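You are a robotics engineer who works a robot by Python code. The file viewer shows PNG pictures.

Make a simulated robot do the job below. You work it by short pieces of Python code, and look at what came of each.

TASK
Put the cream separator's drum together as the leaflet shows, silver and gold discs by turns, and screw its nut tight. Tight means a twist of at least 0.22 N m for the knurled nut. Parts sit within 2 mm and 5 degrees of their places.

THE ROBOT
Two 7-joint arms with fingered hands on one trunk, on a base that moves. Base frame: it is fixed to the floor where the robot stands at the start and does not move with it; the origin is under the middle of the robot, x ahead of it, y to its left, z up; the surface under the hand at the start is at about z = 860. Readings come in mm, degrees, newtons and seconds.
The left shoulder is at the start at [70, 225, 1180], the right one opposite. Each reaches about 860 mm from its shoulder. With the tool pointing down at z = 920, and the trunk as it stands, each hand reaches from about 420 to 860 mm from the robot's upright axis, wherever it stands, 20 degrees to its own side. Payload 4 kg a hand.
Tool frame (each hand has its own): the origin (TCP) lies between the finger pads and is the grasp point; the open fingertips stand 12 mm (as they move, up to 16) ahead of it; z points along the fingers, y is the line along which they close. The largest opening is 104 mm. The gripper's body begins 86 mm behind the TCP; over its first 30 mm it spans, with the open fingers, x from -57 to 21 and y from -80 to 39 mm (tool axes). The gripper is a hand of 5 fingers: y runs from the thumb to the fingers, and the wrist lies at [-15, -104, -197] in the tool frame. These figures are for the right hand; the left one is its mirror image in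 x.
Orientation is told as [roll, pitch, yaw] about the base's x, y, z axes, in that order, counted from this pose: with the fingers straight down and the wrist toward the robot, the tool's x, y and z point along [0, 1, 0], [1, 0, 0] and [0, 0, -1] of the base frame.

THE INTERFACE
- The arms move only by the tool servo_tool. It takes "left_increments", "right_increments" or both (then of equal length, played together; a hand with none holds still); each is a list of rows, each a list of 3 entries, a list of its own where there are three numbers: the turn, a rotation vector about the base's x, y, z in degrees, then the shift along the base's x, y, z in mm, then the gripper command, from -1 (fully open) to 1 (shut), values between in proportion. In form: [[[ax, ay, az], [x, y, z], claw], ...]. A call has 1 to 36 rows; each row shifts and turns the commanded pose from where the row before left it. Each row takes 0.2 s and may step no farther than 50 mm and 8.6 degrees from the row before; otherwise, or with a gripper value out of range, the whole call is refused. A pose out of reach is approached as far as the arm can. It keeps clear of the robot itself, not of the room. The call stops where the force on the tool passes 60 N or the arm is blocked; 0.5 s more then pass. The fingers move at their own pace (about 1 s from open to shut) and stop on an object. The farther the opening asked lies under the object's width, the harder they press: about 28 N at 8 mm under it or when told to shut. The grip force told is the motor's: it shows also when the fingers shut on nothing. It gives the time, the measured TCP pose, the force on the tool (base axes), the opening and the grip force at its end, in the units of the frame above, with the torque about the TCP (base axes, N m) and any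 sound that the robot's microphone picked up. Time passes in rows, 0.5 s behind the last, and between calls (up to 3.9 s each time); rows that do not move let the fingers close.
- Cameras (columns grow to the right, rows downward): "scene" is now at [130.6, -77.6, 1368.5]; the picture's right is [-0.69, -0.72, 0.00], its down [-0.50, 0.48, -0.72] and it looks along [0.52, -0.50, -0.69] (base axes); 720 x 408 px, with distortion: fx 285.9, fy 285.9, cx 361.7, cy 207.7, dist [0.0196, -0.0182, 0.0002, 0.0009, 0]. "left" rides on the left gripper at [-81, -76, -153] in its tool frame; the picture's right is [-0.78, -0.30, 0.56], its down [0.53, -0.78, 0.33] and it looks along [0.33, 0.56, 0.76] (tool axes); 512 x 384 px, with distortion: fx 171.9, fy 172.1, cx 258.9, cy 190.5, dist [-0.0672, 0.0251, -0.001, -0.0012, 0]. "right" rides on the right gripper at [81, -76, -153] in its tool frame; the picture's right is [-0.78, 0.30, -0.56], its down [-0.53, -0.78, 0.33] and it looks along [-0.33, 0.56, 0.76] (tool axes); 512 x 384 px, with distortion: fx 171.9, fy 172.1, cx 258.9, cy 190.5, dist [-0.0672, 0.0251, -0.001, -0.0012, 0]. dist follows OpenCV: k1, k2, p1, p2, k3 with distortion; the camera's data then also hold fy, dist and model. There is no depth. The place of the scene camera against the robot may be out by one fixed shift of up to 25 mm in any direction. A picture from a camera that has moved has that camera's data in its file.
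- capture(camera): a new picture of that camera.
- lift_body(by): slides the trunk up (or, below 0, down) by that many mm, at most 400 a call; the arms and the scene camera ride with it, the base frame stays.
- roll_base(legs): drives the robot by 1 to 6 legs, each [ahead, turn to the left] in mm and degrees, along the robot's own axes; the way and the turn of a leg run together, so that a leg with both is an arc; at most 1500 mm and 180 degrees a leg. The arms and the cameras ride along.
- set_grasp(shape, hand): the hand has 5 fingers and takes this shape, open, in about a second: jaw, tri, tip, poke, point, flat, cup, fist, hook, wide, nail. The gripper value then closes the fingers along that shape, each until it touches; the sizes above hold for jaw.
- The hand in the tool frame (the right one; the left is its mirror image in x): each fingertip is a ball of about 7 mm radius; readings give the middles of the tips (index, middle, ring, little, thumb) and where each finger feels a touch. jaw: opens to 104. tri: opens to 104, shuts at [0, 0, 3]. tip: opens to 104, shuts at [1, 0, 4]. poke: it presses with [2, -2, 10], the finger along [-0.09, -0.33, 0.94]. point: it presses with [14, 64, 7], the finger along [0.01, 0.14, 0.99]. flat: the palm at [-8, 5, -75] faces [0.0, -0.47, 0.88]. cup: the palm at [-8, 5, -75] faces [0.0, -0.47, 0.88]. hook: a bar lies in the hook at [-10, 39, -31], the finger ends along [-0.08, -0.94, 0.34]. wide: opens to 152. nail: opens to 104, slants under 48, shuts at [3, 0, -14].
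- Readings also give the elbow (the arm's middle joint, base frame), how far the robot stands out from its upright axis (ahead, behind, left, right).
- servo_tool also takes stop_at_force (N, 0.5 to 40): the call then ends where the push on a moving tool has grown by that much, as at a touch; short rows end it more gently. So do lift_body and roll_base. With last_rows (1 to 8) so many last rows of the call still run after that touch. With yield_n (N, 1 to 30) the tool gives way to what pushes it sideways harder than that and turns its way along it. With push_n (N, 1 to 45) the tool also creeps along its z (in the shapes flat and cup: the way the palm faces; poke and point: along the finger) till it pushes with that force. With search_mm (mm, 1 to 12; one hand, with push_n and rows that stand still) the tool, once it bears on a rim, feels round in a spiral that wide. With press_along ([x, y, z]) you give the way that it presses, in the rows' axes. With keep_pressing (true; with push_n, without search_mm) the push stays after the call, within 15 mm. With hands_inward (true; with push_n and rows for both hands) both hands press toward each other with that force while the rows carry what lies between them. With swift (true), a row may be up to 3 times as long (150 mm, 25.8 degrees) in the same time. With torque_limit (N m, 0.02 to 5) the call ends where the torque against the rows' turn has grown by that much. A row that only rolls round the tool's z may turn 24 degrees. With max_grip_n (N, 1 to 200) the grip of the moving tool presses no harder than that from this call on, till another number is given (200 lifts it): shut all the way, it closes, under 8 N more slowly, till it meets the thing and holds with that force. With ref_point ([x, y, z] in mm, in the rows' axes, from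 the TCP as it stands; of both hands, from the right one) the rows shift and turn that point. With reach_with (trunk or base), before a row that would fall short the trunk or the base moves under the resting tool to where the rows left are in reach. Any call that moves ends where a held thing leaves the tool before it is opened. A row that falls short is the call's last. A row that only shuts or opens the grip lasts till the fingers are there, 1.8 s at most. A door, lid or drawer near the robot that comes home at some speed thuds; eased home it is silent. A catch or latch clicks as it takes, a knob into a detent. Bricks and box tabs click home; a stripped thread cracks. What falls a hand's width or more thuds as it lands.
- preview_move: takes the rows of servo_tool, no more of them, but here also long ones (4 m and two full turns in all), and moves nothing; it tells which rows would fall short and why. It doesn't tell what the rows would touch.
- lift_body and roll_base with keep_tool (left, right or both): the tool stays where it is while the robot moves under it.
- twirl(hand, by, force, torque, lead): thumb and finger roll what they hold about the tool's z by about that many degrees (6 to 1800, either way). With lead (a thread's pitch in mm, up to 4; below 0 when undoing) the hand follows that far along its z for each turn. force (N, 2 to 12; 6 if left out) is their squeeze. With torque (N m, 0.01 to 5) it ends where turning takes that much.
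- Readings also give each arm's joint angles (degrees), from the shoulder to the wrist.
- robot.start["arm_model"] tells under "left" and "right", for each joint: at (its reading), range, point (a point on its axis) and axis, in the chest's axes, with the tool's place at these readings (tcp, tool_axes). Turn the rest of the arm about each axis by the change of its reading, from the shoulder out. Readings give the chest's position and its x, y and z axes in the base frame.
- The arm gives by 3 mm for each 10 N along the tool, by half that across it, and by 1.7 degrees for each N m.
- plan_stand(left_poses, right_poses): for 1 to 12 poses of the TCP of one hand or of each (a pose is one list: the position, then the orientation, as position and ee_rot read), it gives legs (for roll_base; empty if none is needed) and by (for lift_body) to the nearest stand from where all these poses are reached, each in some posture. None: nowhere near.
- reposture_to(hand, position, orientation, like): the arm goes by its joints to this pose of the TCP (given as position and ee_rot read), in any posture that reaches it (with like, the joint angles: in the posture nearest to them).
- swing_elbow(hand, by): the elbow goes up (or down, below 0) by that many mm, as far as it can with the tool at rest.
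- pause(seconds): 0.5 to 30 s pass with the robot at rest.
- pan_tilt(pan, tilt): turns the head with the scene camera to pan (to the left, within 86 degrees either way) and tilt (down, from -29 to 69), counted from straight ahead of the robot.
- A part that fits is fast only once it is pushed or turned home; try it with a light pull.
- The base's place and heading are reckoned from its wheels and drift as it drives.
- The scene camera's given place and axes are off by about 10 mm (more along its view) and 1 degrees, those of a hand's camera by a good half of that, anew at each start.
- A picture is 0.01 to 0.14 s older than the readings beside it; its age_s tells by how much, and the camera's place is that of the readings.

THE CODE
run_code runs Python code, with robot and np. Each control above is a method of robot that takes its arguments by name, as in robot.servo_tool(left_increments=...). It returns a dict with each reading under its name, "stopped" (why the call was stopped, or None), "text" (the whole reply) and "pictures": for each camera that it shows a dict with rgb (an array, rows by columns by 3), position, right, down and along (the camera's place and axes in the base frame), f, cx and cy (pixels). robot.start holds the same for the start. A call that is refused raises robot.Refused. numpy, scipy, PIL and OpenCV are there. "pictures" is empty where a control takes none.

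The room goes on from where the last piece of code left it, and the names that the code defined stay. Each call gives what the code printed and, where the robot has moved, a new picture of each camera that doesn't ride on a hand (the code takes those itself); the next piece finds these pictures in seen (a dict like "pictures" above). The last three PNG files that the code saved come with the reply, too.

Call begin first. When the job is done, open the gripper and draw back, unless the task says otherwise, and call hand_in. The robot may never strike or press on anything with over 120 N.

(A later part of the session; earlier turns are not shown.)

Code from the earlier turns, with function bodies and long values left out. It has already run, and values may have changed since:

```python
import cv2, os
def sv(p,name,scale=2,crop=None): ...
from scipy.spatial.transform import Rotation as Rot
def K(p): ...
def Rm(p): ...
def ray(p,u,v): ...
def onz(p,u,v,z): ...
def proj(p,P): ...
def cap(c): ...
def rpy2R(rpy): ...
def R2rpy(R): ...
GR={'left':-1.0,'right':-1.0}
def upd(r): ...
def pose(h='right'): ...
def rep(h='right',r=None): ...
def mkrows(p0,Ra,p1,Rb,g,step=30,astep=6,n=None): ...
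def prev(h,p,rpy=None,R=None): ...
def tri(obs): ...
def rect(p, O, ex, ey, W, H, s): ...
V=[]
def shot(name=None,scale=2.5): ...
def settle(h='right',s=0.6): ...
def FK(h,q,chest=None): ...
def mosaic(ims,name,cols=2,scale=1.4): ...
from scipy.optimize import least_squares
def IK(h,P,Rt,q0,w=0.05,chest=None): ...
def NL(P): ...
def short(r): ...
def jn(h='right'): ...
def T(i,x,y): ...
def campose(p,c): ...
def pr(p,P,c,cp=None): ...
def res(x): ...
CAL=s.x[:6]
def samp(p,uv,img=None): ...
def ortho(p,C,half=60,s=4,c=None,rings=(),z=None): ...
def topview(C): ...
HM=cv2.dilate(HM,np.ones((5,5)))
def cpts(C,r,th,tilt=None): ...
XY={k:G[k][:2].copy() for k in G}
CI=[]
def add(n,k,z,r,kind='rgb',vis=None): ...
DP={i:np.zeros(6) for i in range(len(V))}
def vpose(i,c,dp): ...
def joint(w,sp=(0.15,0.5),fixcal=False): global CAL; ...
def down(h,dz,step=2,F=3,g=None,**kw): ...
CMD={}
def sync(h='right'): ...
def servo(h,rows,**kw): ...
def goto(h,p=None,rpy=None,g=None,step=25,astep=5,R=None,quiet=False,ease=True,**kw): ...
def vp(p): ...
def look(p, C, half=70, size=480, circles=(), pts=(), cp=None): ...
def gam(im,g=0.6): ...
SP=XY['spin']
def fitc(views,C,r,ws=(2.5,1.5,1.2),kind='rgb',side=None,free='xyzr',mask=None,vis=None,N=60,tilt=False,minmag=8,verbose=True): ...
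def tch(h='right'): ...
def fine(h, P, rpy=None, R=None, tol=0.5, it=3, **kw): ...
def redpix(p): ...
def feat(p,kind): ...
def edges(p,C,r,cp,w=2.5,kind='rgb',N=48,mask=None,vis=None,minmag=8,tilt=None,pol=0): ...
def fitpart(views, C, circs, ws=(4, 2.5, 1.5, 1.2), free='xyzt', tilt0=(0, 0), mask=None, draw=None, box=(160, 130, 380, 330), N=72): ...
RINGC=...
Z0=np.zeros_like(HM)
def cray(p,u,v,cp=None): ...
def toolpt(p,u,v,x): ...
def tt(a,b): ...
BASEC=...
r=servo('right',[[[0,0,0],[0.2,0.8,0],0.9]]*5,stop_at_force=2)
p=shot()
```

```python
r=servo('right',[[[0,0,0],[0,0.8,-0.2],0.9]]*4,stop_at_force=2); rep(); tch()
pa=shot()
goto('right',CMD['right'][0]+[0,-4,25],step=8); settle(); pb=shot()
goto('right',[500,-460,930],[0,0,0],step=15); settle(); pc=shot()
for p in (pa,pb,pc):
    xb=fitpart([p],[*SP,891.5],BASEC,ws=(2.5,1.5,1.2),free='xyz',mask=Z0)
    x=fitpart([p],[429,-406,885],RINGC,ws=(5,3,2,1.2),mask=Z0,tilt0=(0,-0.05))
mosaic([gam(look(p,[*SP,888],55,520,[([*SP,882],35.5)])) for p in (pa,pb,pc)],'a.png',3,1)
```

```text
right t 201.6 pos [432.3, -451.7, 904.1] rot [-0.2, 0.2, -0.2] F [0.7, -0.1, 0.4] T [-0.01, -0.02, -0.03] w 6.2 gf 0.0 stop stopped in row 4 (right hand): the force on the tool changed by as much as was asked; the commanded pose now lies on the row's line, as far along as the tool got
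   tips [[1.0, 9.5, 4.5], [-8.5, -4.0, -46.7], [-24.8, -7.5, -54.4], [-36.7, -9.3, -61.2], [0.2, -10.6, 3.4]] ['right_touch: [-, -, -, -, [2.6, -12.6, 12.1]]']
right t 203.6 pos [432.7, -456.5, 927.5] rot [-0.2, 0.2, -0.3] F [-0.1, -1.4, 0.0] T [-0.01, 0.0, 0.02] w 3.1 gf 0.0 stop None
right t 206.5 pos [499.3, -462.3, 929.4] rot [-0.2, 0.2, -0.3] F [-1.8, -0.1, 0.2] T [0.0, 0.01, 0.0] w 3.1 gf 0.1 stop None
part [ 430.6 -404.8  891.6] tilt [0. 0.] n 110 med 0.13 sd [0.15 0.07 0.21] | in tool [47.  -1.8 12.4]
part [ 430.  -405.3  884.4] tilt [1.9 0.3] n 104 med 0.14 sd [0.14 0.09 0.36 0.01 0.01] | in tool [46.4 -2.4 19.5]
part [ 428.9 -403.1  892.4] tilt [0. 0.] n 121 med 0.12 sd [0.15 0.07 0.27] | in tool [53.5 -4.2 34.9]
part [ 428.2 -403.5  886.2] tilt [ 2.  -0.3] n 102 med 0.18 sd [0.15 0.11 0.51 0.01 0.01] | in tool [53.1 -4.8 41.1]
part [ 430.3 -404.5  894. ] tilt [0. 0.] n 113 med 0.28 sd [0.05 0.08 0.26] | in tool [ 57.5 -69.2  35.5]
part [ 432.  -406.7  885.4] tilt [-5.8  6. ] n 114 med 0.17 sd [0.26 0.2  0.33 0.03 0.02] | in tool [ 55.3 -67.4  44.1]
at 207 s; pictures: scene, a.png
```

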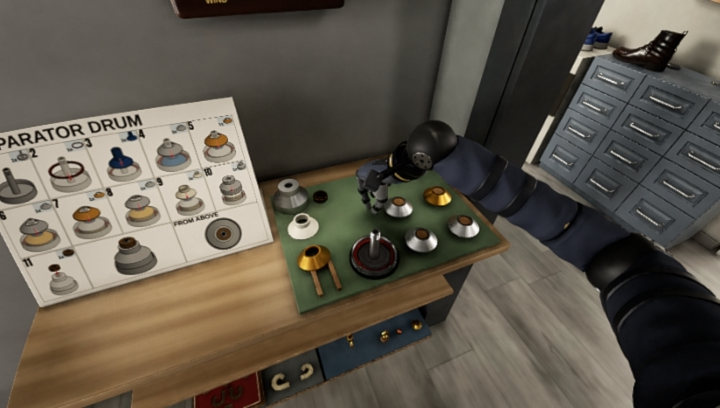

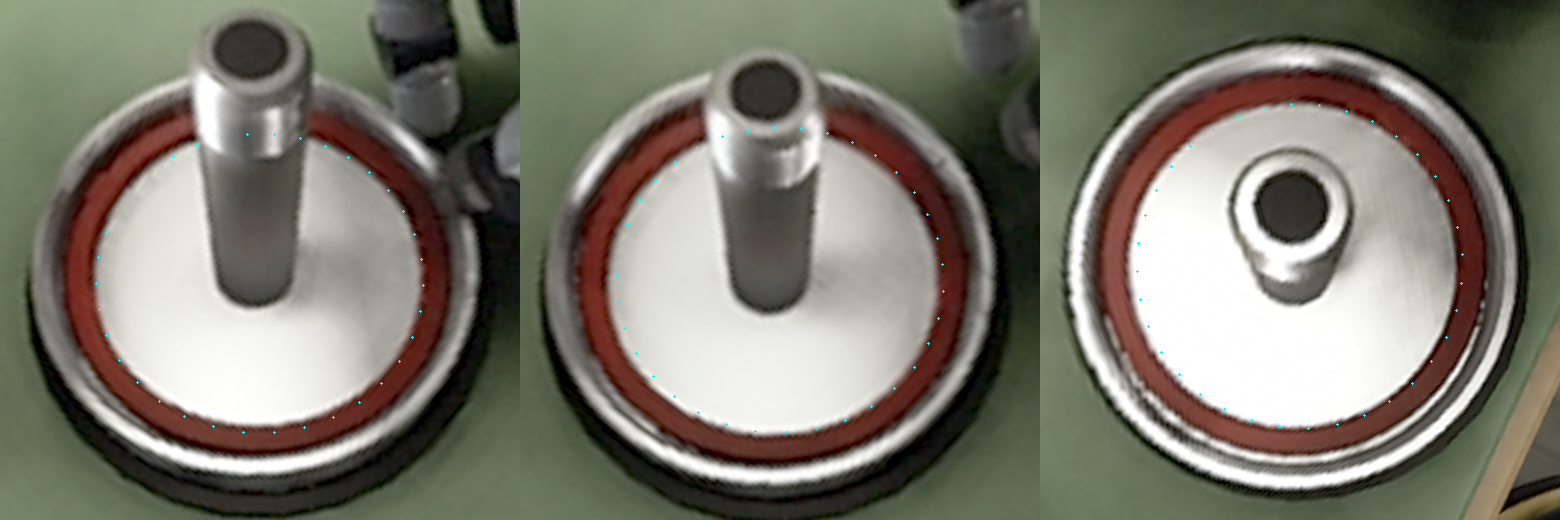

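```python
LM={}
for c in CI: LM[c['n']]=dict(C=np.r_[XY[c['k']],c['z']],r=c['r'],kind=c['kind'],vis=c['vis'])
for k in ['r_out','r_in','g2_rim','g2_peg','b_top']: LM.pop(k)
LM['base_o']=dict(C=np.r_[SP,891.5],r=46.25,kind='grn',vis=None,side='far')
LM['pad']=dict(C=np.r_[SP,870.5],r=50.4,kind='grn',vis=None,side='near')
def locate(p,ws=(3,1.5,1.0),mask=None,verbose=True):
    o0,R0=campose(p,CAL); x=np.zeros(6)
    def cpf(x):
        D=Rot.from_rotvec(np.radians(x[:3])).as_matrix(); return p['tcp']+D@(o0-p['tcp'])+x[3:],D@R0
    for w in ws:
        cp=cpf(x); obs=[]
        for k,c in LM.items():
            th,uv,n=edges(p,c['C'],c['r'],cp,w,c['kind'],48 if c['r']>20 else 24,mask=mask,vis=c['vis'])
            if c.get('side') and len(th):
                d=cp[0][:2]-c['C'][:2]; cs=(np.cos(th)*d[0]+np.sin(th)*d[1]-c['r']); m=cs>0 if c['side']=='near' else cs<0
                th,uv,n=th[m],uv[m],n[m]
            if len(th)>5: obs.append((cpts(c['C'],c['r'],th),uv,n))
        P=np.vstack([o[0] for o in obs]);UV=np.vstack([o[1] for o in obs]);N_=np.vstack([o[2] for o in obs])
        def f(x):
            e=((pr(p,P,None,cpf(x))-UV)*N_).sum(1)/(0.35 if w<2 else 0.7)
            return np.r_[np.sign(e)*np.sqrt(np.log1p(e*e))*0.6,x[:3]/0.15,x[3:]/1.0]
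        x=least_squares(f,x).x
    p['cp']=cpf(x); p.setdefault('tcp_raw',p['tcp'].copy()); p['dp']=x
    p['tcp_true']=p['tcp']+x[3:]; p['Rt_true']=Rot.from_rotvec(np.radians(x[:3])).as_matrix()@p['Rt']
    e=((pr(p,P,None,p['cp'])-UV)*N_).sum(1)
    if verbose: print('locate',x.round(2),'n',len(e),'med',np.median(abs(e)).round(2))
    return x
def vp(p):
    if 'cp' in p: return p['cp']
    for i,q in enumerate(V):
        if q is p and i in DP and i<18: return vpose(i,CAL,DP[i])
    return campose(p,CAL)
goto('right',[560,-470,930],[0,0,-45],step=20); settle(); pd_=shot()
goto('right',[470,-530,940],[0,0,0],step=20); settle(); pe=shot()
for p in (pa,pb,pc,pd_,pe): locate(p)
VV=(pa,pb,pc,pd_,pe)
x=fitpart(VV,[*SP,883],RINGC[2:],ws=(3,2,1.2),mask=Z0)
a=fitc(VV,[*SP,883],35.5,side='near',kind='rgb',mask=Z0,tilt=True)
a=fitc(VV,[*SP,880],35.5,side='far',kind='rgb',mask=Z0,tilt=True)
a=fitc(VV,[*SP,879],9,side='near',kind='rgb',mask=Z0,free='zr',ws=(1.5,1))
mosaic([gam(look(p,[*SP,888],55,780,[([*SP,882],35.5),([*SP,882],42)])) for p in (pd_,pe)],'a.png',2,1)
```

```text
right t 210.2 pos [558.6, -471.3, 930.8] rot [-0.1, 0.0, -45.0] F [0.1, 1.0, -0.1] T [-0.01, -0.03, 0.0] w 3.1 gf 0.1 stop None
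right t 214.2 pos [468.8, -531.0, 940.1] rot [-0.4, 0.0, 0.0] F [-0.5, -0.8, 0.4] T [0.04, 0.0, 0.01] w 3.1 gf 0.1 stop None
locate [ 0.27 -0.05  0.13 -1.1  -0.32 -0.51] n 265 med 0.21
locate [ 0.17  0.01  0.12  0.31 -2.03 -0.96] n 274 med 0.21
locate [ 0.16 -0.05  0.09 -0.88 -0.04 -0.73] n 280 med 0.15
locate [-0.02 -0.   -0.02 -0.4   0.33  0.09] n 268 med 0.17
locate [ 0.18 -0.08  0.03 -0.74  0.02 -0.95] n 362 med 0.2
part [ 429.  -405.9  883.1] tilt [ 3.3 -0.3] n 246 med 0.27 sd [0.05 0.07 0.12 0.   0.01] | in tool [125.4 -39.8  56.2]
fit [ 429.3  -406.01  883.01   35.49] tilt [-1.3 -2.7] n 69 med 0.11
fit [ 429.87 -405.68  880.35   35.61] tilt [-1.   0.3] n 133 med 0.15
fit [ 429.18 -405.51  880.83    9.42] tilt [0. 0.] n 77 med 0.2
at 215 s; pictures: scene, a.png
```

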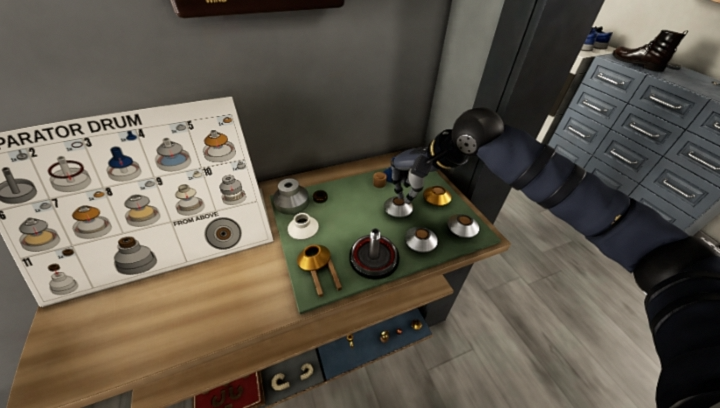

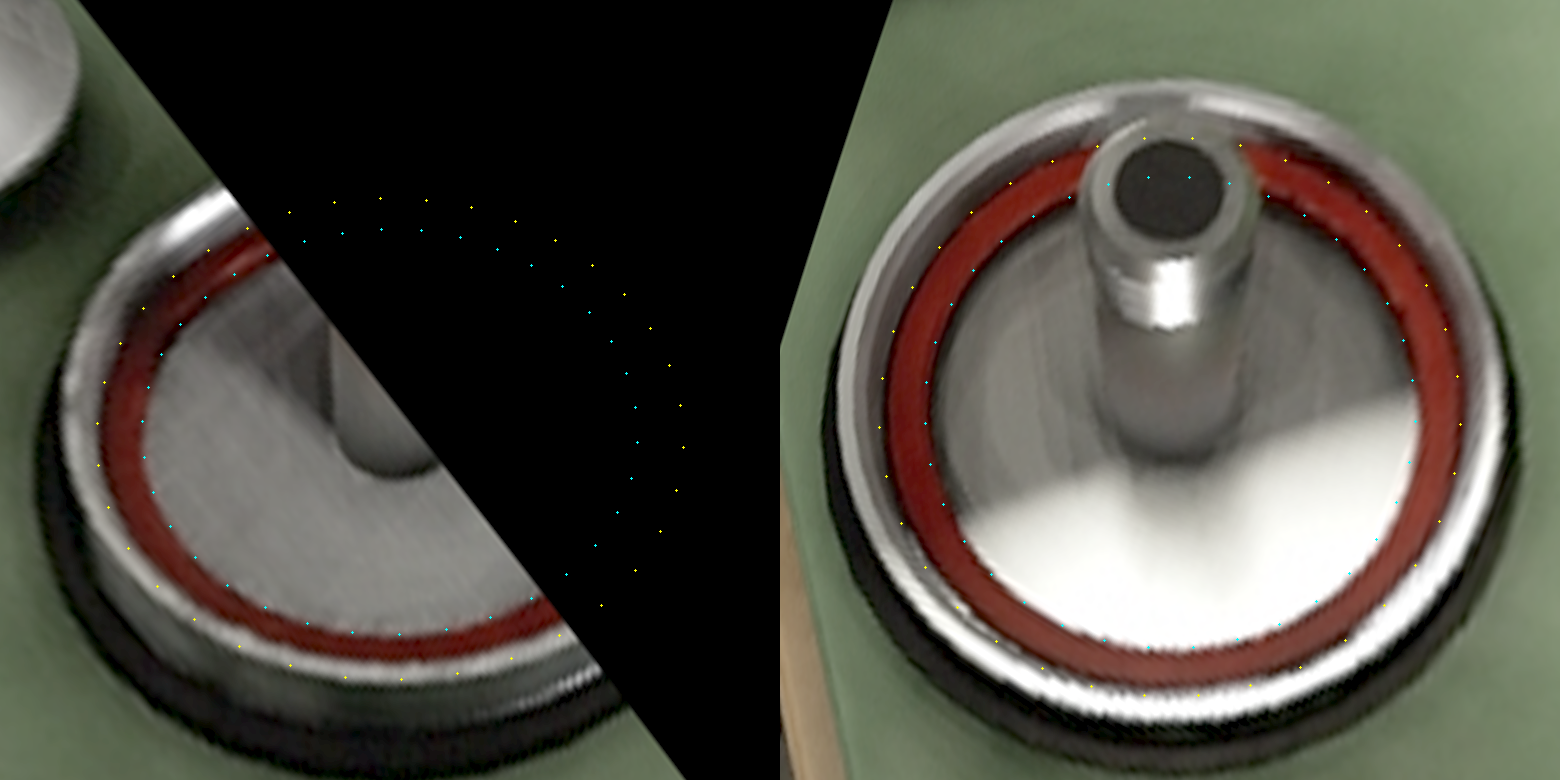

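```python
goto('right',[520,-580,965],[0,0,-30],step=20)
r=upd(robot.set_grasp(shape='tri',hand='right')); GR['right']=-1
NV=[]
for P,yaw in [([540,-600,965],-35),([600,-655,965],-35),([470,-660,950],-40)]:
    print(NL(P)); goto('right',P,[0,0,yaw],step=20,g=0.0); settle(); jn(); p=shot(); locate(p); NV.append(p)
mosaic([gam(p['rgb'],.8) for p in NV],'a.png',2,1.5)
```

```text
right t 217.2 pos [519.9, -581.2, 964.0] rot [-0.2, -0.3, -30.2] F [0.9, 0.1, 1.3] T [0.04, 0.02, 0.0] w 3.1 gf 0.0 stop None
[710.94 382.08 965.  ]
right t 219.9 pos [540.5, -600.2, 965.6] rot [-0.2, 0.2, -34.7] F [0.4, 0.1, 0.0] T [0.0, 0.04, -0.01] w 51.6 gf 0.1 stop None
   q [56.6, 44.3, -40.1, 87.3, 40.2, -82.9, 37.6] elbow [154.6, -567.7, 1057.6] chest [53.3, -47.6, 1179.4]
locate [ 0.04 -0.14  0.06  1.02  0.04 -0.58] n 163 med 0.15
[785.99  413.555 965.   ]
right t 222.8 pos [599.6, -655.4, 965.7] rot [-0.2, -0.4, -35.3] F [0.5, -1.1, -0.5] T [0.02, 0.02, -0.01] w 51.5 gf 0.0 stop None
   q [66.2, 35.5, -42.6, 61.6, 39.6, -73.6, 26.2] elbow [212.5, -548.3, 1083.3] chest [53.6, -47.7, 1180.7]
locate [-0.01 -0.04 -0.02  1.59  0.11 -0.59] n 71 med 0.18
[665.35 462.2  950.  ]
right t 226.1 pos [470.4, -663.0, 950.1] rot [-0.3, -0.2, -40.0] F [0.5, 0.9, 0.2] T [0.0, 0.0, -0.04] w 51.5 gf 0.1 stop None
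   q [47.7, 56.1, -35.2, 92.1, 43.8, -78.3, 39.0] elbow [83.8, -587.5, 1060.2] chest [53.6, -47.7, 1180.7]
locate [-0.06 -0.08 -0.07  0.25 -0.54  0.22] n 173 med 0.22
at 227 s; pictures: scene, a.png
```

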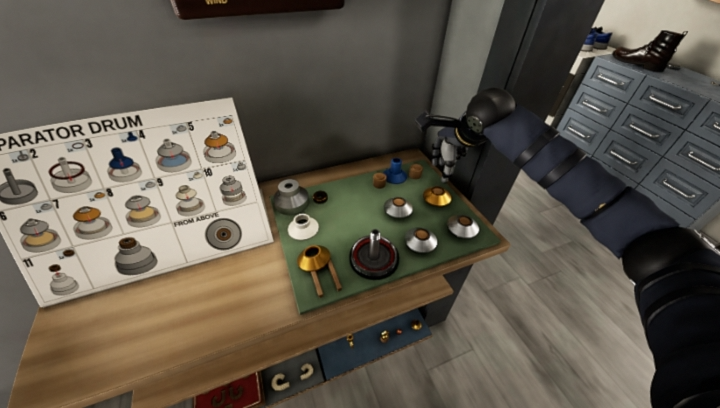

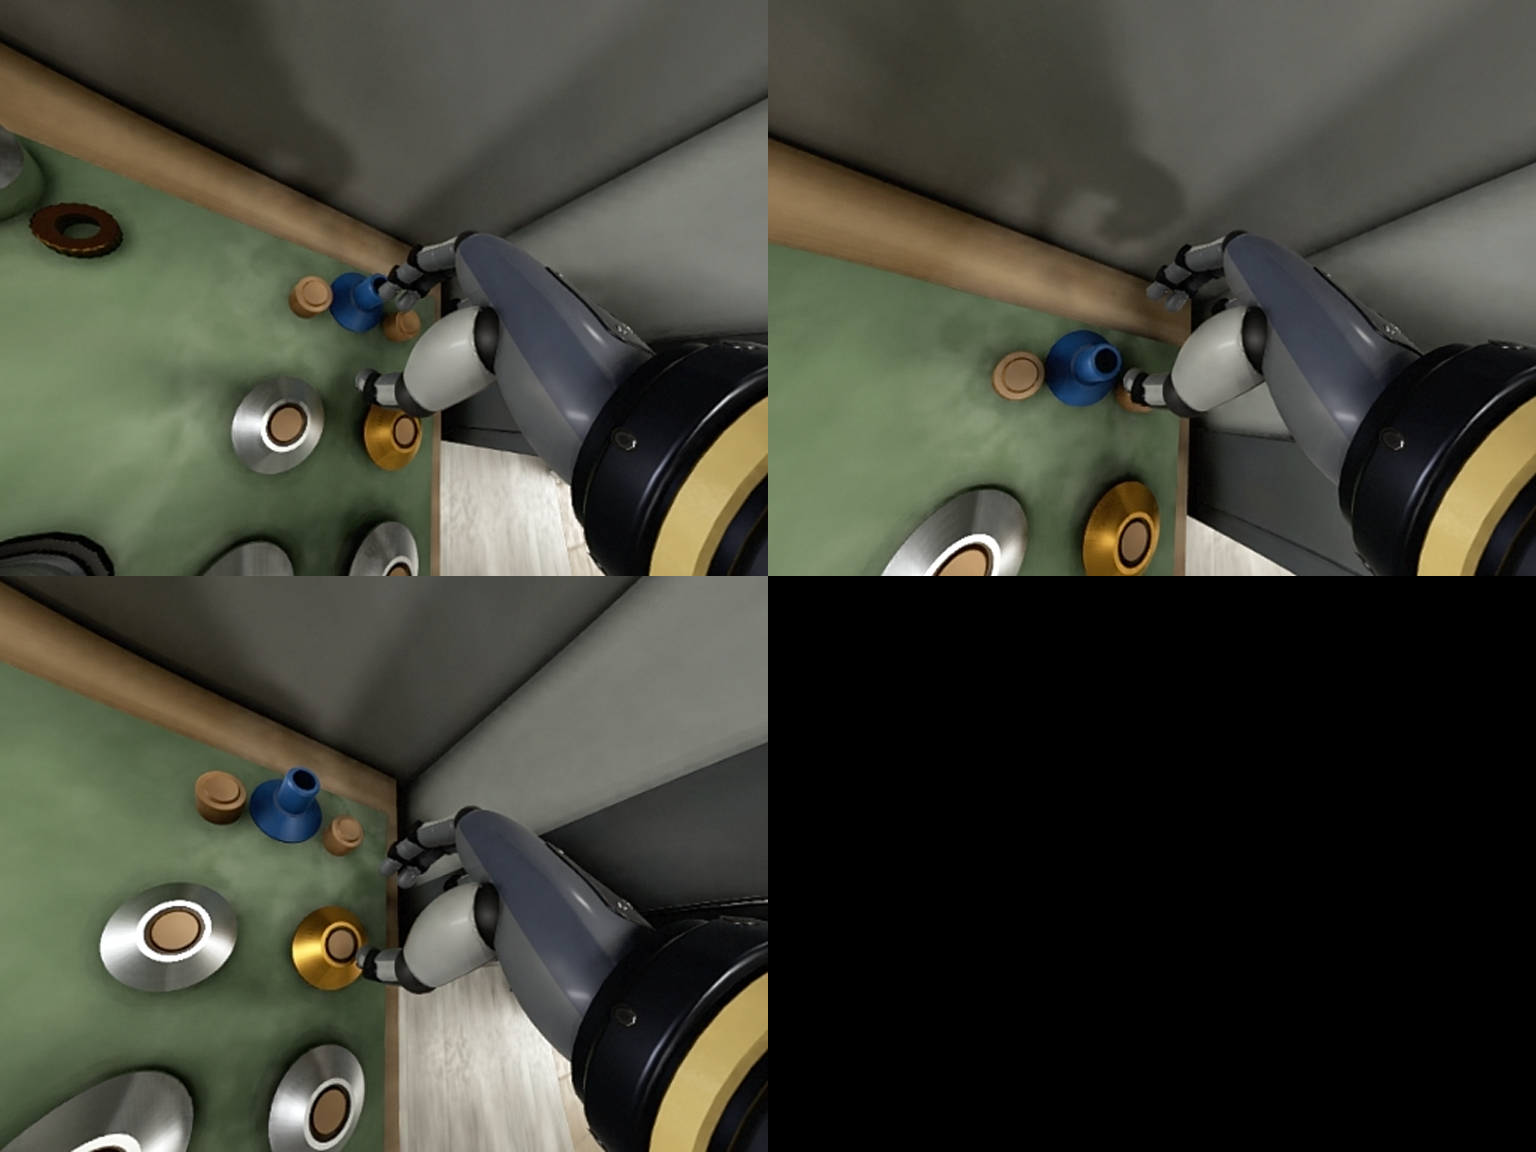

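```python
BV=NV+[V[i] for i in (4,5,9,10,11)]
BL=XY['blue']
b1=fitc(BV,[*BL,873.5],33.4,kind='blu',vis=40)
b2=fitc(BV,[*BL,924],9.5,kind='rgb',ws=(1.2,1,1))
b3=fitc(BV,[*BL,924],12.5,kind='blu',side='far',ws=(1.5,1,1))
g2a=fitc(BV+[V[7],V[15]],[*XY['g2'],883],34.3,kind='grn',vis=40,tilt=True)
g2b=fitc(BV+[V[7],V[15]],[*XY['g2p'],901.5],14.4,ws=(1.2,1,1),tilt=True)
s1a=fitc(BV+[V[7],V[15]],[*XY['s1'],883],34.3,kind='grn',vis=40,tilt=True)
mosaic([gam(look(p,[*BL,895],55,520,[([*BL,873.5],33.4),([*BL,924],12.5),([*BL,924],9.5),([*BL,892],12.5)])) for p in (NV[1],NV[2],V[9])]+[gam(look(p,[*XY['g2'],890],50,520,[([*g2a[:3]],34.3),([*g2b[:3]],14.4)])) for p in (NV[0],NV[2],V[7])],'a.png',3,1)
def onzc(p,u,v,z):
    o,d=cray(p,u,v,vp(p)); return o+d*(z-o[2])/d[2]
print('pegs',onzc(NV[2],222/1.5,(790-576)/1.5,901),onzc(NV[2],347/1.5,(829-576)/1.5,901))
```

```text
fit [ 591.57 -635.7   872.18   34.08] tilt [0. 0.] n 338 med 0.21
fit [ 591.54 -635.69  923.31    9.54] tilt [0. 0.] n 409 med 0.12
fit [ 590.93 -635.23  921.37   13.67] tilt [0. 0.] n 130 med 0.21
fit [ 456.16 -646.05  882.05   33.99] tilt [-0.6 -0.4] n 194 med 0.29
fit [ 456.87 -645.59  901.14   14.54] tilt [ 1.5 -1.5] n 273 med 0.14
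fit [ 493.16 -543.29  883.99   34.37] tilt [-1.  -0.9] n 450 med 0.2
pegs [ 590.65936602 -578.7134874   901.        ] [ 556.59722474 -678.25974521  901.        ]
at 227 s; pictures: a.png
```

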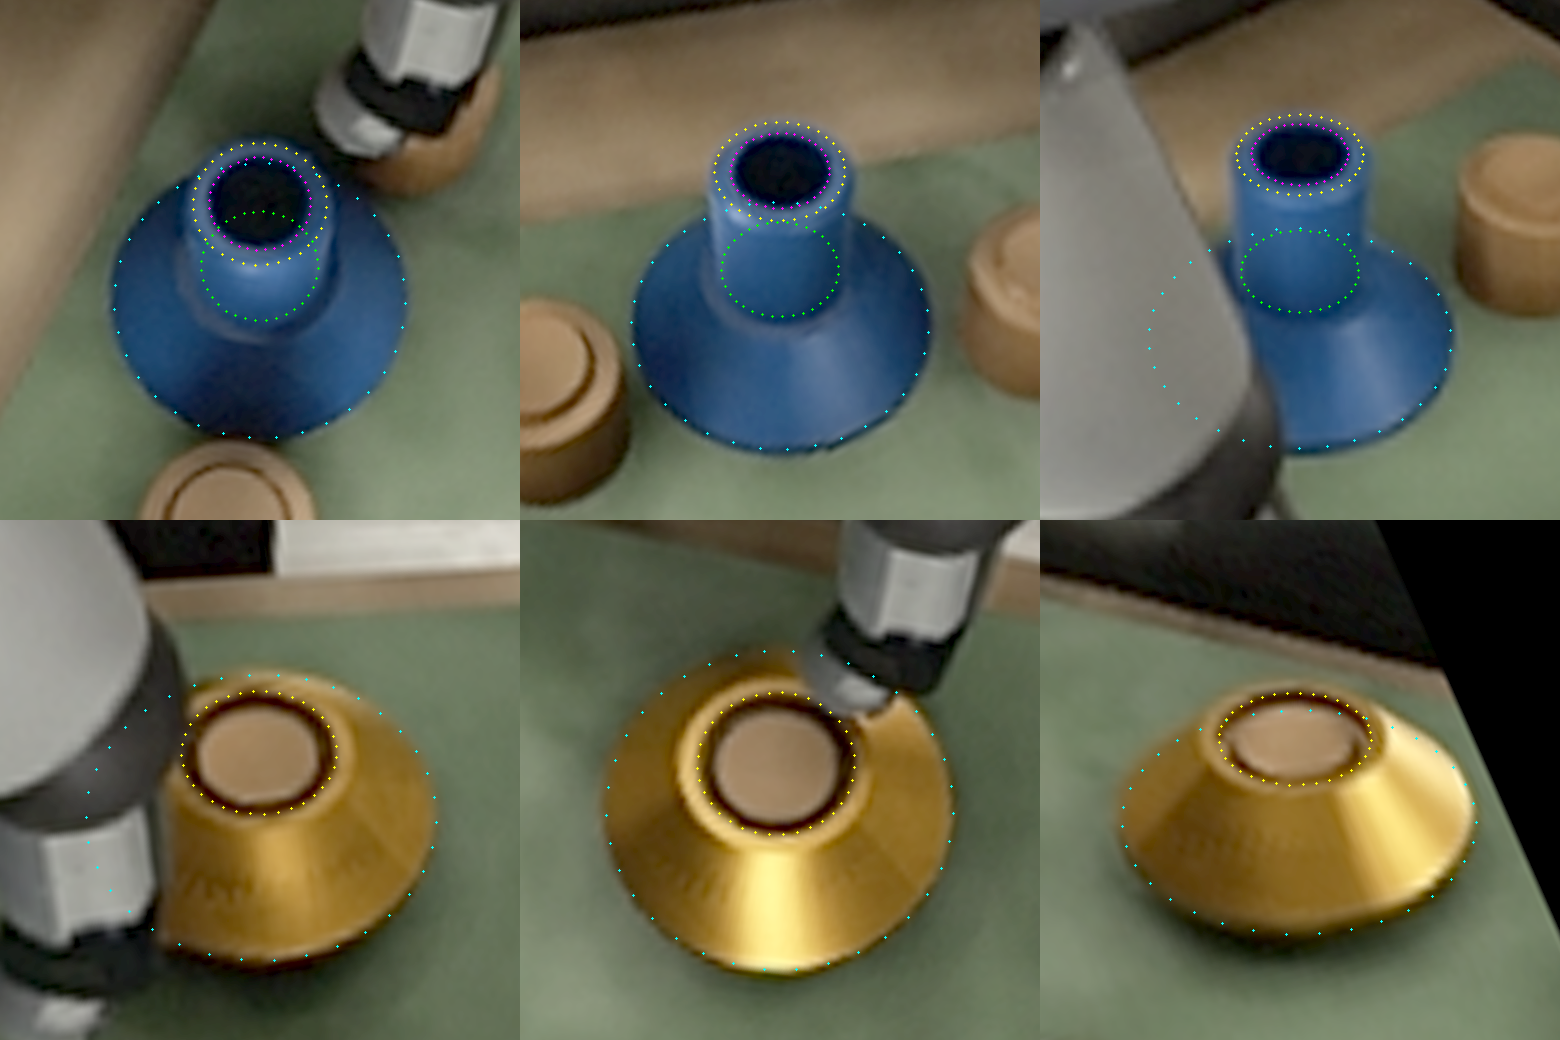

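```python
LM['g2_rim']=dict(C=np.array([456.4,-645.9,883]),r=34.2,kind='grn',vis=40)
BL=np.array([591.55,-635.7]); yaw=-30; Rt=rpy2R([0,0,yaw])
BLUEC=[dict(dz=0,r=34.05,kind='blu',vis=40,pol=-1),dict(dz=51.1,r=9.54,kind='rgb',pol=1)]
Tt=np.r_[BL,0]-Rt@[-0.3,1.2,0]
goto('right',[540,-640,960],[0,0,yaw],step=20,g=0.1)
goto('right',Tt+[0,0,945],[0,0,yaw],step=15); goto('right',Tt+[0,0,913],step=6,stop_at_force=4); settle(); rep(); jn()
p=shot(); locate(p); print(((np.r_[BL,909]-p['tcp_true'])@p['Rt_true']).round(1))
x=fitpart([p],[*BL,872.2],BLUEC,ws=(3,2,1.2),mask=Z0,free='xy',draw='a.png',box=(180,130,360,310))
```

```text
right t 228.7 pos [541.0, -638.8, 958.9] rot [-0.2, -0.1, -30.3] F [0.6, -0.5, 0.2] T [0.01, -0.01, -0.04] w 47.0 gf 0.0 stop None
right t 230.7 pos [590.7, -635.8, 942.7] rot [-0.3, 0.0, -29.7] F [0.2, 1.3, -0.2] T [-0.01, 0.01, -0.02] w 47.0 gf 0.1 stop None
right t 233.4 pos [591.0, -635.0, 913.2] rot [-0.3, 0.0, -29.7] F [0.3, 0.5, -0.6] T [-0.01, 0.02, -0.01] w 47.0 gf 0.1 stop None
right t 234.0 pos [590.9, -635.2, 912.9] rot [-0.3, 0.0, -29.7] F [0.0, -0.3, 0.7] T [0.0, -0.04, 0.02] w 47.0 gf 0.1 stop None
   q [58.9, 37.3, -42.7, 66.7, 41.0, -69.0, 24.8] elbow [193.5, -543.4, 1051.3] chest [53.2, -46.5, 1180.2]
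locate [-0.03 -0.06 -0.07  0.81 -0.4  -0.07] n 71 med 0.24
[-0.1 -0.1  3.8]
part [ 591.6 -635.8  872.2] tilt [0. 0.] n 93 med 0.12 sd [0.06 0.07] | in tool [ 0.1  0.9 40.7]
at 234 s; pictures: scene, a.png
```

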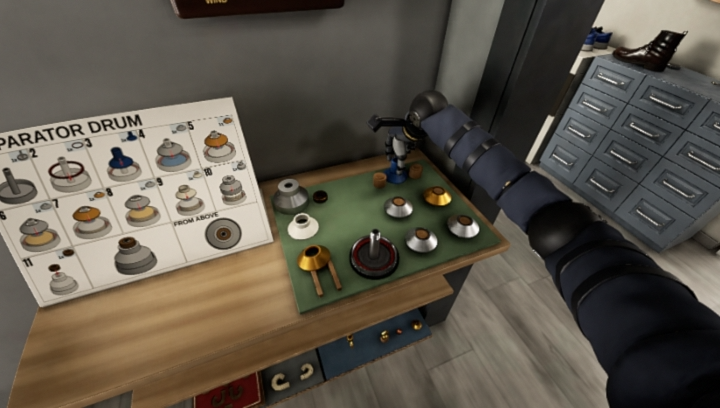

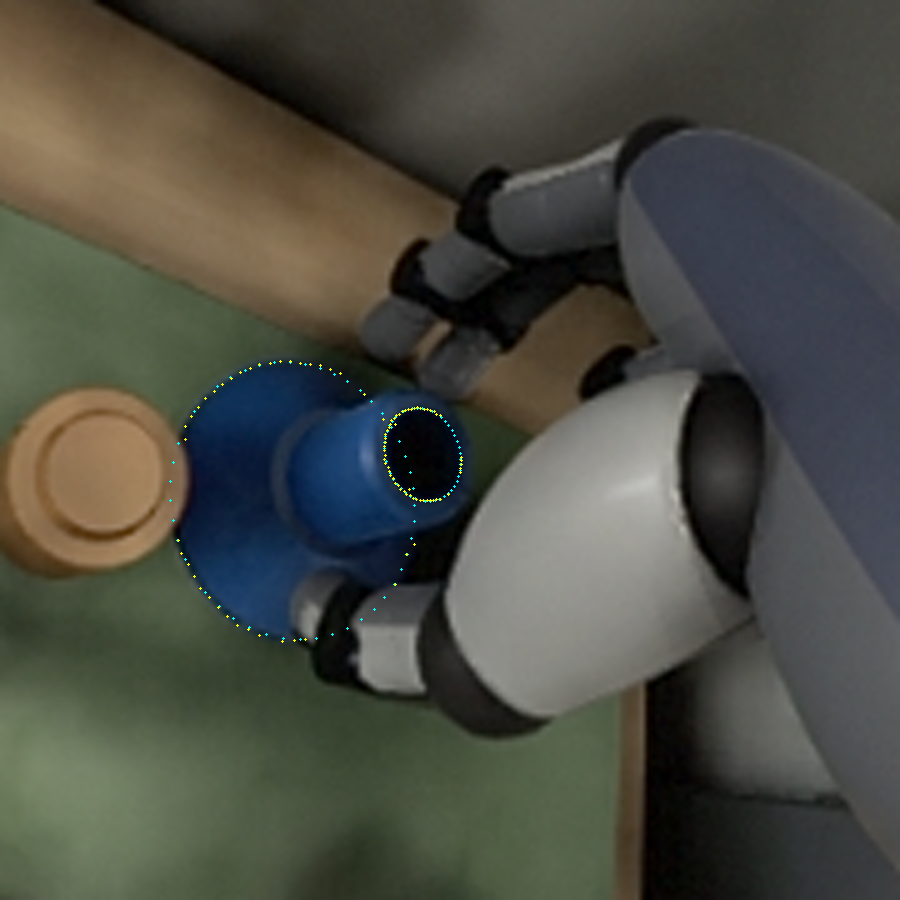

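```python
r=servo('right',[[[0,0,0],[0,0,0],1]]*2,max_grip_n=7); settle(); rep(); tch()
r=servo('right',[[[0,0,0],[0,0,2],1]]*2+[[[0,0,0],[0,0,5],1]]*8); rep(); tch(); settle(); tch()
p=shot(); x=fitpart([p],p['tcp']+p['Rt']@[0,1,40.7],BLUEC,ws=(4,2,1.2),mask=Z0,draw='a.png',box=(180,130,360,310))
```

```text
right t 236.3 pos [591.0, -635.1, 912.8] rot [-0.3, 0.0, -29.7] F [0.4, -0.4, -0.6] T [-0.03, -0.01, 0.03] w 21.9 gf 5.1 stop None
   tips [[9.0, 16.1, 3.9], [-9.4, 17.1, 4.1], [-25.3, -6.3, -62.1], [-36.5, -6.1, -69.2], [0.0, -20.2, 3.1]] ['right_mean force: [-0.44, 0.43, -0.18]', 'right_touch: [[6.8, 12.1, 3.4], [-6.0, 12.3, 4.3], -, -, [-0.1, -14.0, 3.1]]']
right t 238.7 pos [590.7, -636.3, 956.9] rot [-0.3, 0.0, -29.7] F [0.2, 0.5, -0.1] T [-0.02, -0.02, -0.01] w 21.9 gf 4.8 stop None
   tips [[9.0, 16.1, 3.9], [-9.4, 17.1, 4.1], [-25.1, -6.6, -64.2], [-36.5, -6.1, -69.2], [0.0, -20.2, 3.1]] ['right_touch: [[6.1, 12.1, 3.8], [-6.2, 12.3, 4.1], -, -, [-0.7, -13.5, 2.8]]']
   tips [[9.0, 16.1, 3.9], [-9.4, 17.1, 4.1], [-25.1, -6.6, -64.2], [-36.5, -6.1, -69.2], [0.0, -20.2, 3.1]] ['right_mean force: [-0.43, -0.38, -0.54]', 'right_touch: [[6.9, 11.9, 3.2], [-5.4, 11.7, 4.7], -, -, [0.0, -13.4, 3.1]]']
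part [ 592.  -634.3  916.1] tilt [0.2 3.5] n 78 med 0.24 sd [0.14 0.25 0.6  0.   0.01] | in tool [ 2.5  0.1 40.5]
at 239 s; pictures: scene, a.png
```

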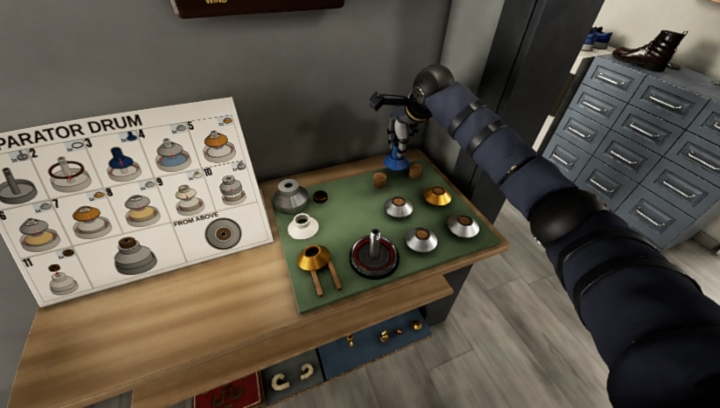

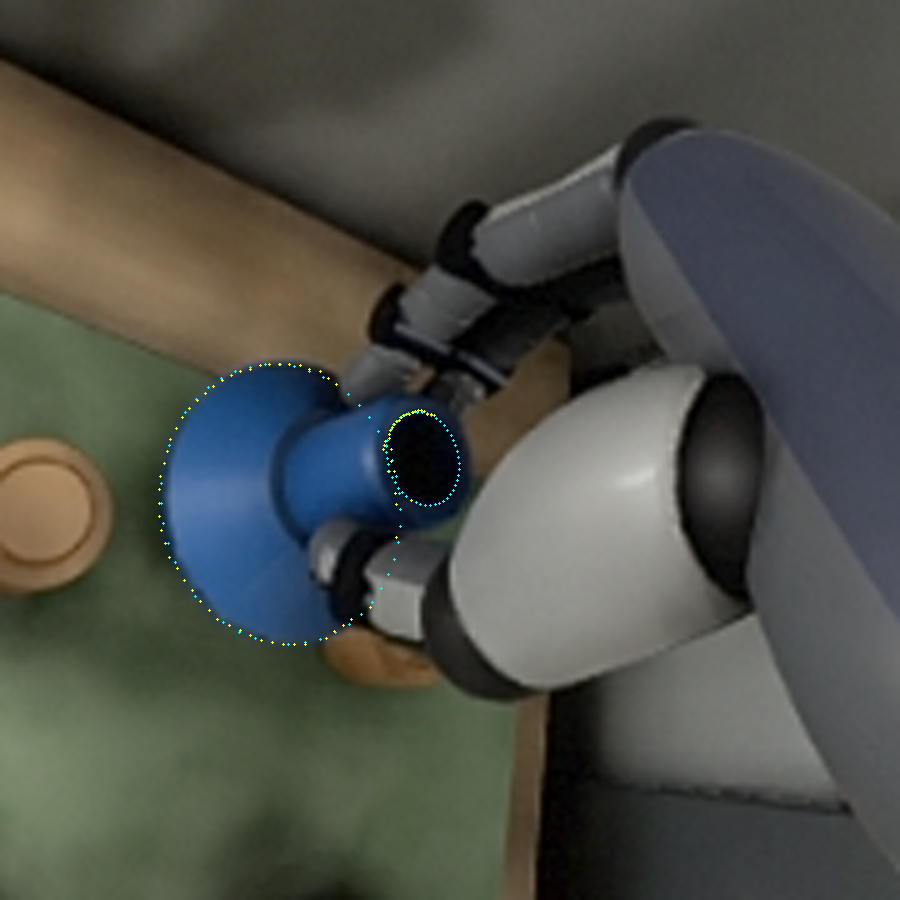

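```python
def intool(x,p):
    ax=np.array([-x[3],-x[4],1.]); ax/=np.linalg.norm(ax)
    o,R=vp(p); o0,R0=campose(p,CAL)   # express through the camera, so that pose errors cancel
    c=o0+R0@R.T@(x[:3]-o); ax=R0@R.T@ax
    return (c-p['tcp'])@p['Rt'],ax@p['Rt']
def fromtool(c,a,p):
    C=p['tcp']+p['Rt']@c; ax=p['Rt']@a; return C,(-ax[0]/ax[2],-ax[1]/ax[2])
def levelR(yaw,a):
    R=rpy2R([0,0,yaw]); ax=R@a; v=np.cross(ax,[0,0,1.]); 
    return Rot.from_rotvec(v/max(np.linalg.norm(v),1e-9)*np.arcsin(np.linalg.norm(v))).as_matrix()@R
cB,aB=intool(x,p); print(cB,aB)
goto('right',[560,-580,1010],[0,0,-20],step=20)
goto('right',[470,-470,1012],[0,0,-10],step=20); settle(); tch(); jn()
p=shot(); C,t0=fromtool(cB,aB,p)
BLUEC=[dict(dz=0,r=34.05,kind='blu',vis=40,pol=-1),dict(dz=51.1,r=9.54,kind='rgb',pol=1,mm=4),dict(dz=49.2,r=13.67,kind='blu',side='far',pol=-1)]
x=fitpart([p],C,BLUEC,ws=(2,1.5,1.2),mask=Z0,draw='a.png',box=(180,130,360,310),tilt0=t0); print(intool(x,p))
x=fitpart([p],C,BLUEC[:2],ws=(2,1.5,1.2),mask=Z0,tilt0=t0); print(intool(x,p))
```

```text
[ 2.54184646  0.06912843 40.5339372 ] [-0.06035075  0.02661652 -0.9978223 ]
right t 241.6 pos [562.4, -580.3, 1009.2] rot [-0.1, -0.3, -19.9] F [0.9, -0.6, -0.1] T [-0.01, 0.0, 0.03] w 21.9 gf 4.5 stop None
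right t 244.6 pos [470.9, -471.2, 1011.9] rot [-0.2, -0.1, -10.0] F [0.0, 0.3, -1.7] T [-0.01, -0.02, -0.01] w 20.1 gf 5.0 stop None
   tips [[9.5, 16.7, 3.9], [-9.4, 17.1, 4.1], [-24.9, -4.4, -64.8], [-37.4, -6.4, -70.1], [0.0, -20.2, 3.1]] ['right_mean force: [-0.02, -0.1, -0.15]', 'right_touch: [[6.0, 12.3, 3.5], [-6.1, 12.2, 3.7], -, -, [-0.1, -13.6, 3.1]]']
   q [53.0, 51.3, -37.0, 115.1, 55.2, -88.5, 33.2] elbow [116.7, -581.2, 1062.5] chest [54.5, -47.0, 1179.8]
part [ 470.8 -469.9  971. ] tilt [-0.6  1.5] n 131 med 0.2 sd [0.21 0.22 0.43 0.   0.  ] | in tool [ 1.5 -0.4 40.9]
(array([ 1.5003196 , -0.40229315, 40.93910382]), array([-0.02760813,  0.01624221, -0.99948686]))
part [ 470.3 -469.7  972.3] tilt [-0.6  0.9] n 95 med 0.14 sd [0.19 0.22 0.44 0.   0.  ] | in tool [ 1.6 -0.9 39.6]
(array([ 1.57492076, -0.92673378, 39.61183001]), array([-0.01746271,  0.01426098, -0.99974581]))
at 245 s; pictures: scene, a.png
```

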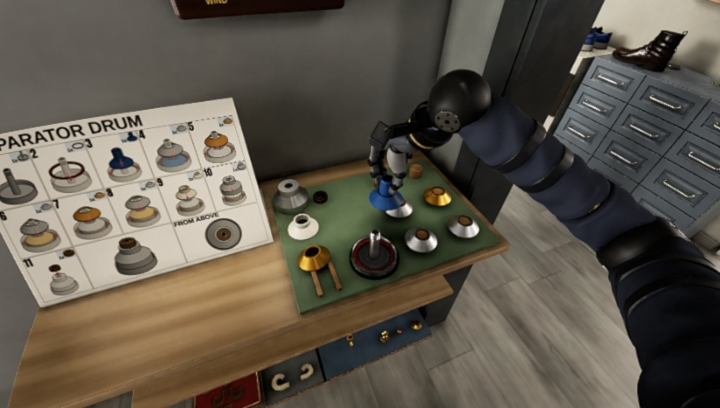

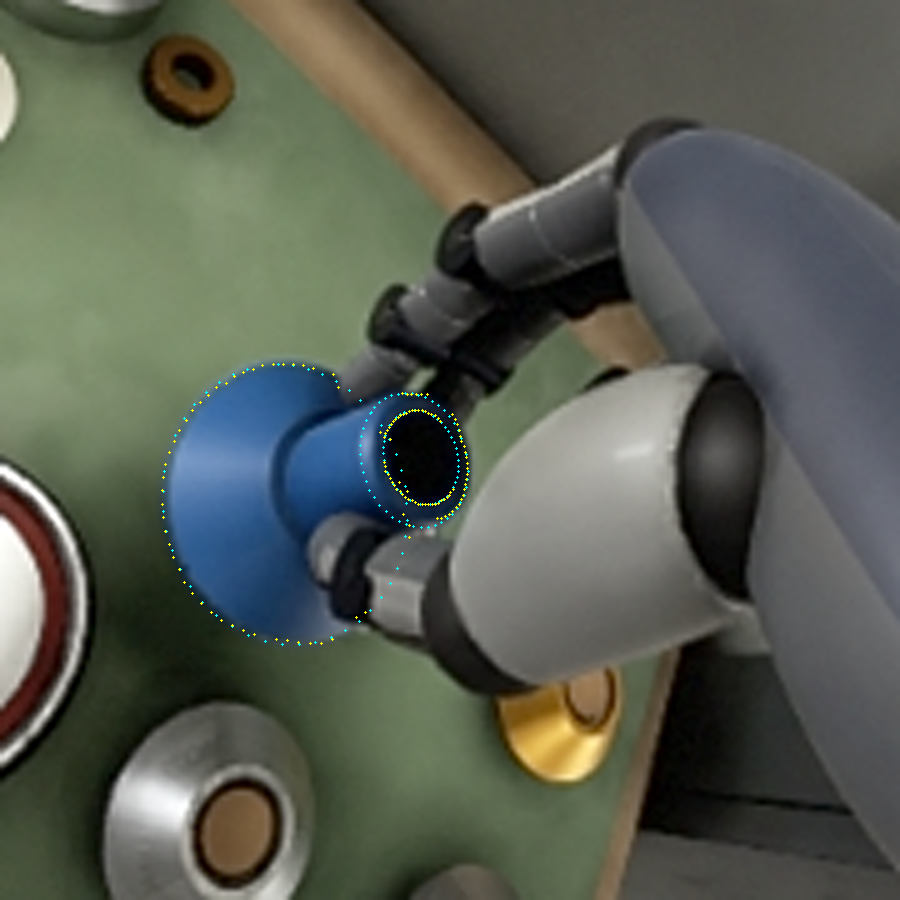

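```python
LM.pop('b_rim',None)
def partmask(p,cs):
    m=HM.copy(); cp=campose(p,CAL); pts=[]
    for c,r_ in cs: pts.append(pr(p,cpts(p['tcp']+p['Rt']@np.array(c,float),r_,np.arange(24)*np.pi/12),None,cp))
    cv2.fillConvexPoly(m,cv2.convexHull(np.vstack(pts).astype(np.int32)),1); return m
def centre(target,cT,rad,Rl,it=3,tol=0.45,zc=None):
    # put tool point cT over target xy, judged by the camera against the fixed parts
    for i in range(it+1):
        settle(); p=shot(); locate(p,mask=partmask(p,[(cT,rad+3),([0,0,-15],22)]),verbose=False)
        e=np.array(target)[:2]-(p['tcp_true']+p['Rt_true']@cT)[:2]
        print('  err',e.round(2),'dp',p['dp'].round(1),'z',p['tcp_true'][2].round(1))
        if np.linalg.norm(e)<tol or i==it: break
        d=np.r_[e*0.8,0]
        servo('right',[[[0,0,0],(d/2).tolist(),GR['right']]]*2)
    return p,e
cB=np.array([1.5,-0.5,40.6]); aB=np.array([-0.025,0.015,-1]); aB/=np.linalg.norm(aB)
Rl=levelR(-10,aB); print(R2rpy(Rl))
Tt=np.r_[SP,964]-Rl@cB
goto('right',Tt+[0,0,4],R=Rl,step=15); goto('right',Tt,step=2); jn()
p,e=centre(SP,cB,34,Rl); sv(p,'a.png',2)
```

```text
[-1.43209618 -0.85910386 -9.98926268]
right t 247.7 pos [430.0, -406.5, 1006.8] rot [-1.6, -0.7, -10.1] F [-0.3, 0.5, -1.2] T [0.0, 0.02, -0.01] w 20.6 gf 5.7 stop None
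right t 248.3 pos [430.1, -406.8, 1004.2] rot [-1.6, -0.7, -10.1] F [-0.8, -0.5, -0.8] T [-0.01, 0.0, 0.0] w 20.6 gf 6.1 stop None
   q [50.9, 50.1, -39.3, 129.8, 50.7, -95.5, 45.1] elbow [116.6, -574.6, 1054.3] chest [54.5, -47.0, 1179.8]
  err [-1.9   1.89] dp [-0.   0.   0.1  0.7 -0.8 -0.4] z 1003.4
  err [ 1.82 -2.01] dp [ 0.1  0.   0.  -0.2  1.3 -0.5] z 1002.1
  err [-0.64 -0.54] dp [ 0.  -0.  -0.  -0.4  0.5  0.6] z 1002.9
  err [0.62 1.93] dp [-0.   0.  -0.  -0.7 -0.1  1.5] z 1005.6
at 253 s; pictures: scene, a.png
```

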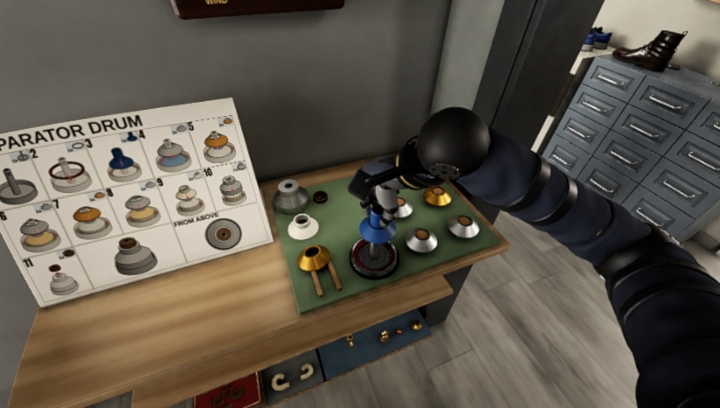

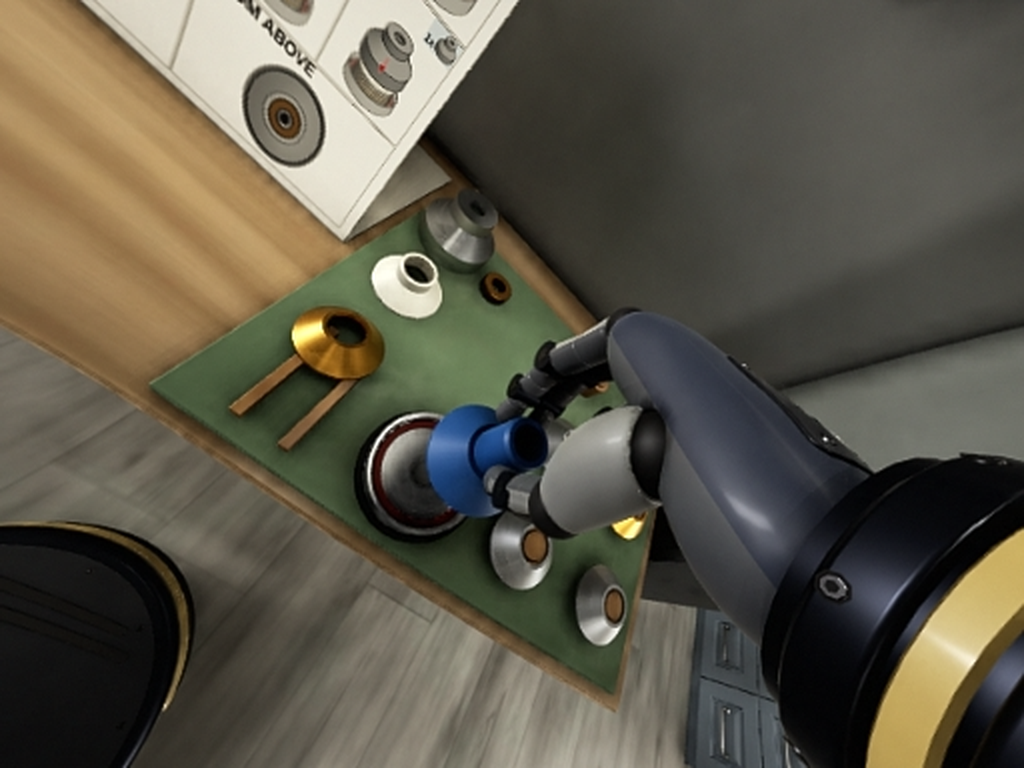

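```python
print(CMD['right'][0],Tt)
d=np.r_[(Tt-CMD['right'][0])[:2]*0.7,0]; servo('right',[[[0,0,0],d.tolist(),1]])
r=down('right',36,step=1.5,F=3); tch()
p=shot(); locate(p,mask=partmask(p,[(cB,37),([0,0,-15],22)])); C,t0=fromtool(cB,aB,p)
x=fitpart([p],C,BLUEC,ws=(3,1.5,1.2),mask=Z0,draw='a.png',box=(160,130,360,310),tilt0=t0); print(intool(x,p))
```

```text
[ 428.41151134 -406.4940685  1004.62773688] [ 428.9864295  -405.96679223 1004.62773688]
right t 255.6 pos [429.9, -408.3, 996.2] rot [-1.6, -0.7, -10.1] F [-0.8, 0.8, 0.8] T [-0.03, 0.0, -0.02] w 21.2 gf 5.9 stop stopped in row 8 (right hand): the force on the tool changed by as much as was asked; the commanded pose now lies on the row's line, as far along as the tool got
   tips [[8.3, 16.2, 4.9], [-9.4, 17.1, 4.1], [-25.6, -4.4, -65.2], [-37.2, -4.9, -69.6], [0.0, -20.2, 3.1]] ['right_touch: [[5.8, 12.4, 4.4], [-6.8, 12.2, 4.2], -, -, [0.0, -13.5, 2.9]]']
locate [0.01 0.04 0.07 0.31 0.01 0.54] n 266 med 0.17
part [ 427.8 -406.4  960.9] tilt [ 0.3 -3. ] n 119 med 0.2 sd [0.16 0.19 0.36 0.   0.  ] | in tool [ 2.5 -2.9 35.2]
(array([ 2.47553285, -3.16572715, 35.75772502]), array([ 0.02207608, -0.0020071 , -0.99975428]))
at 256 s; pictures: scene, a.png
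```

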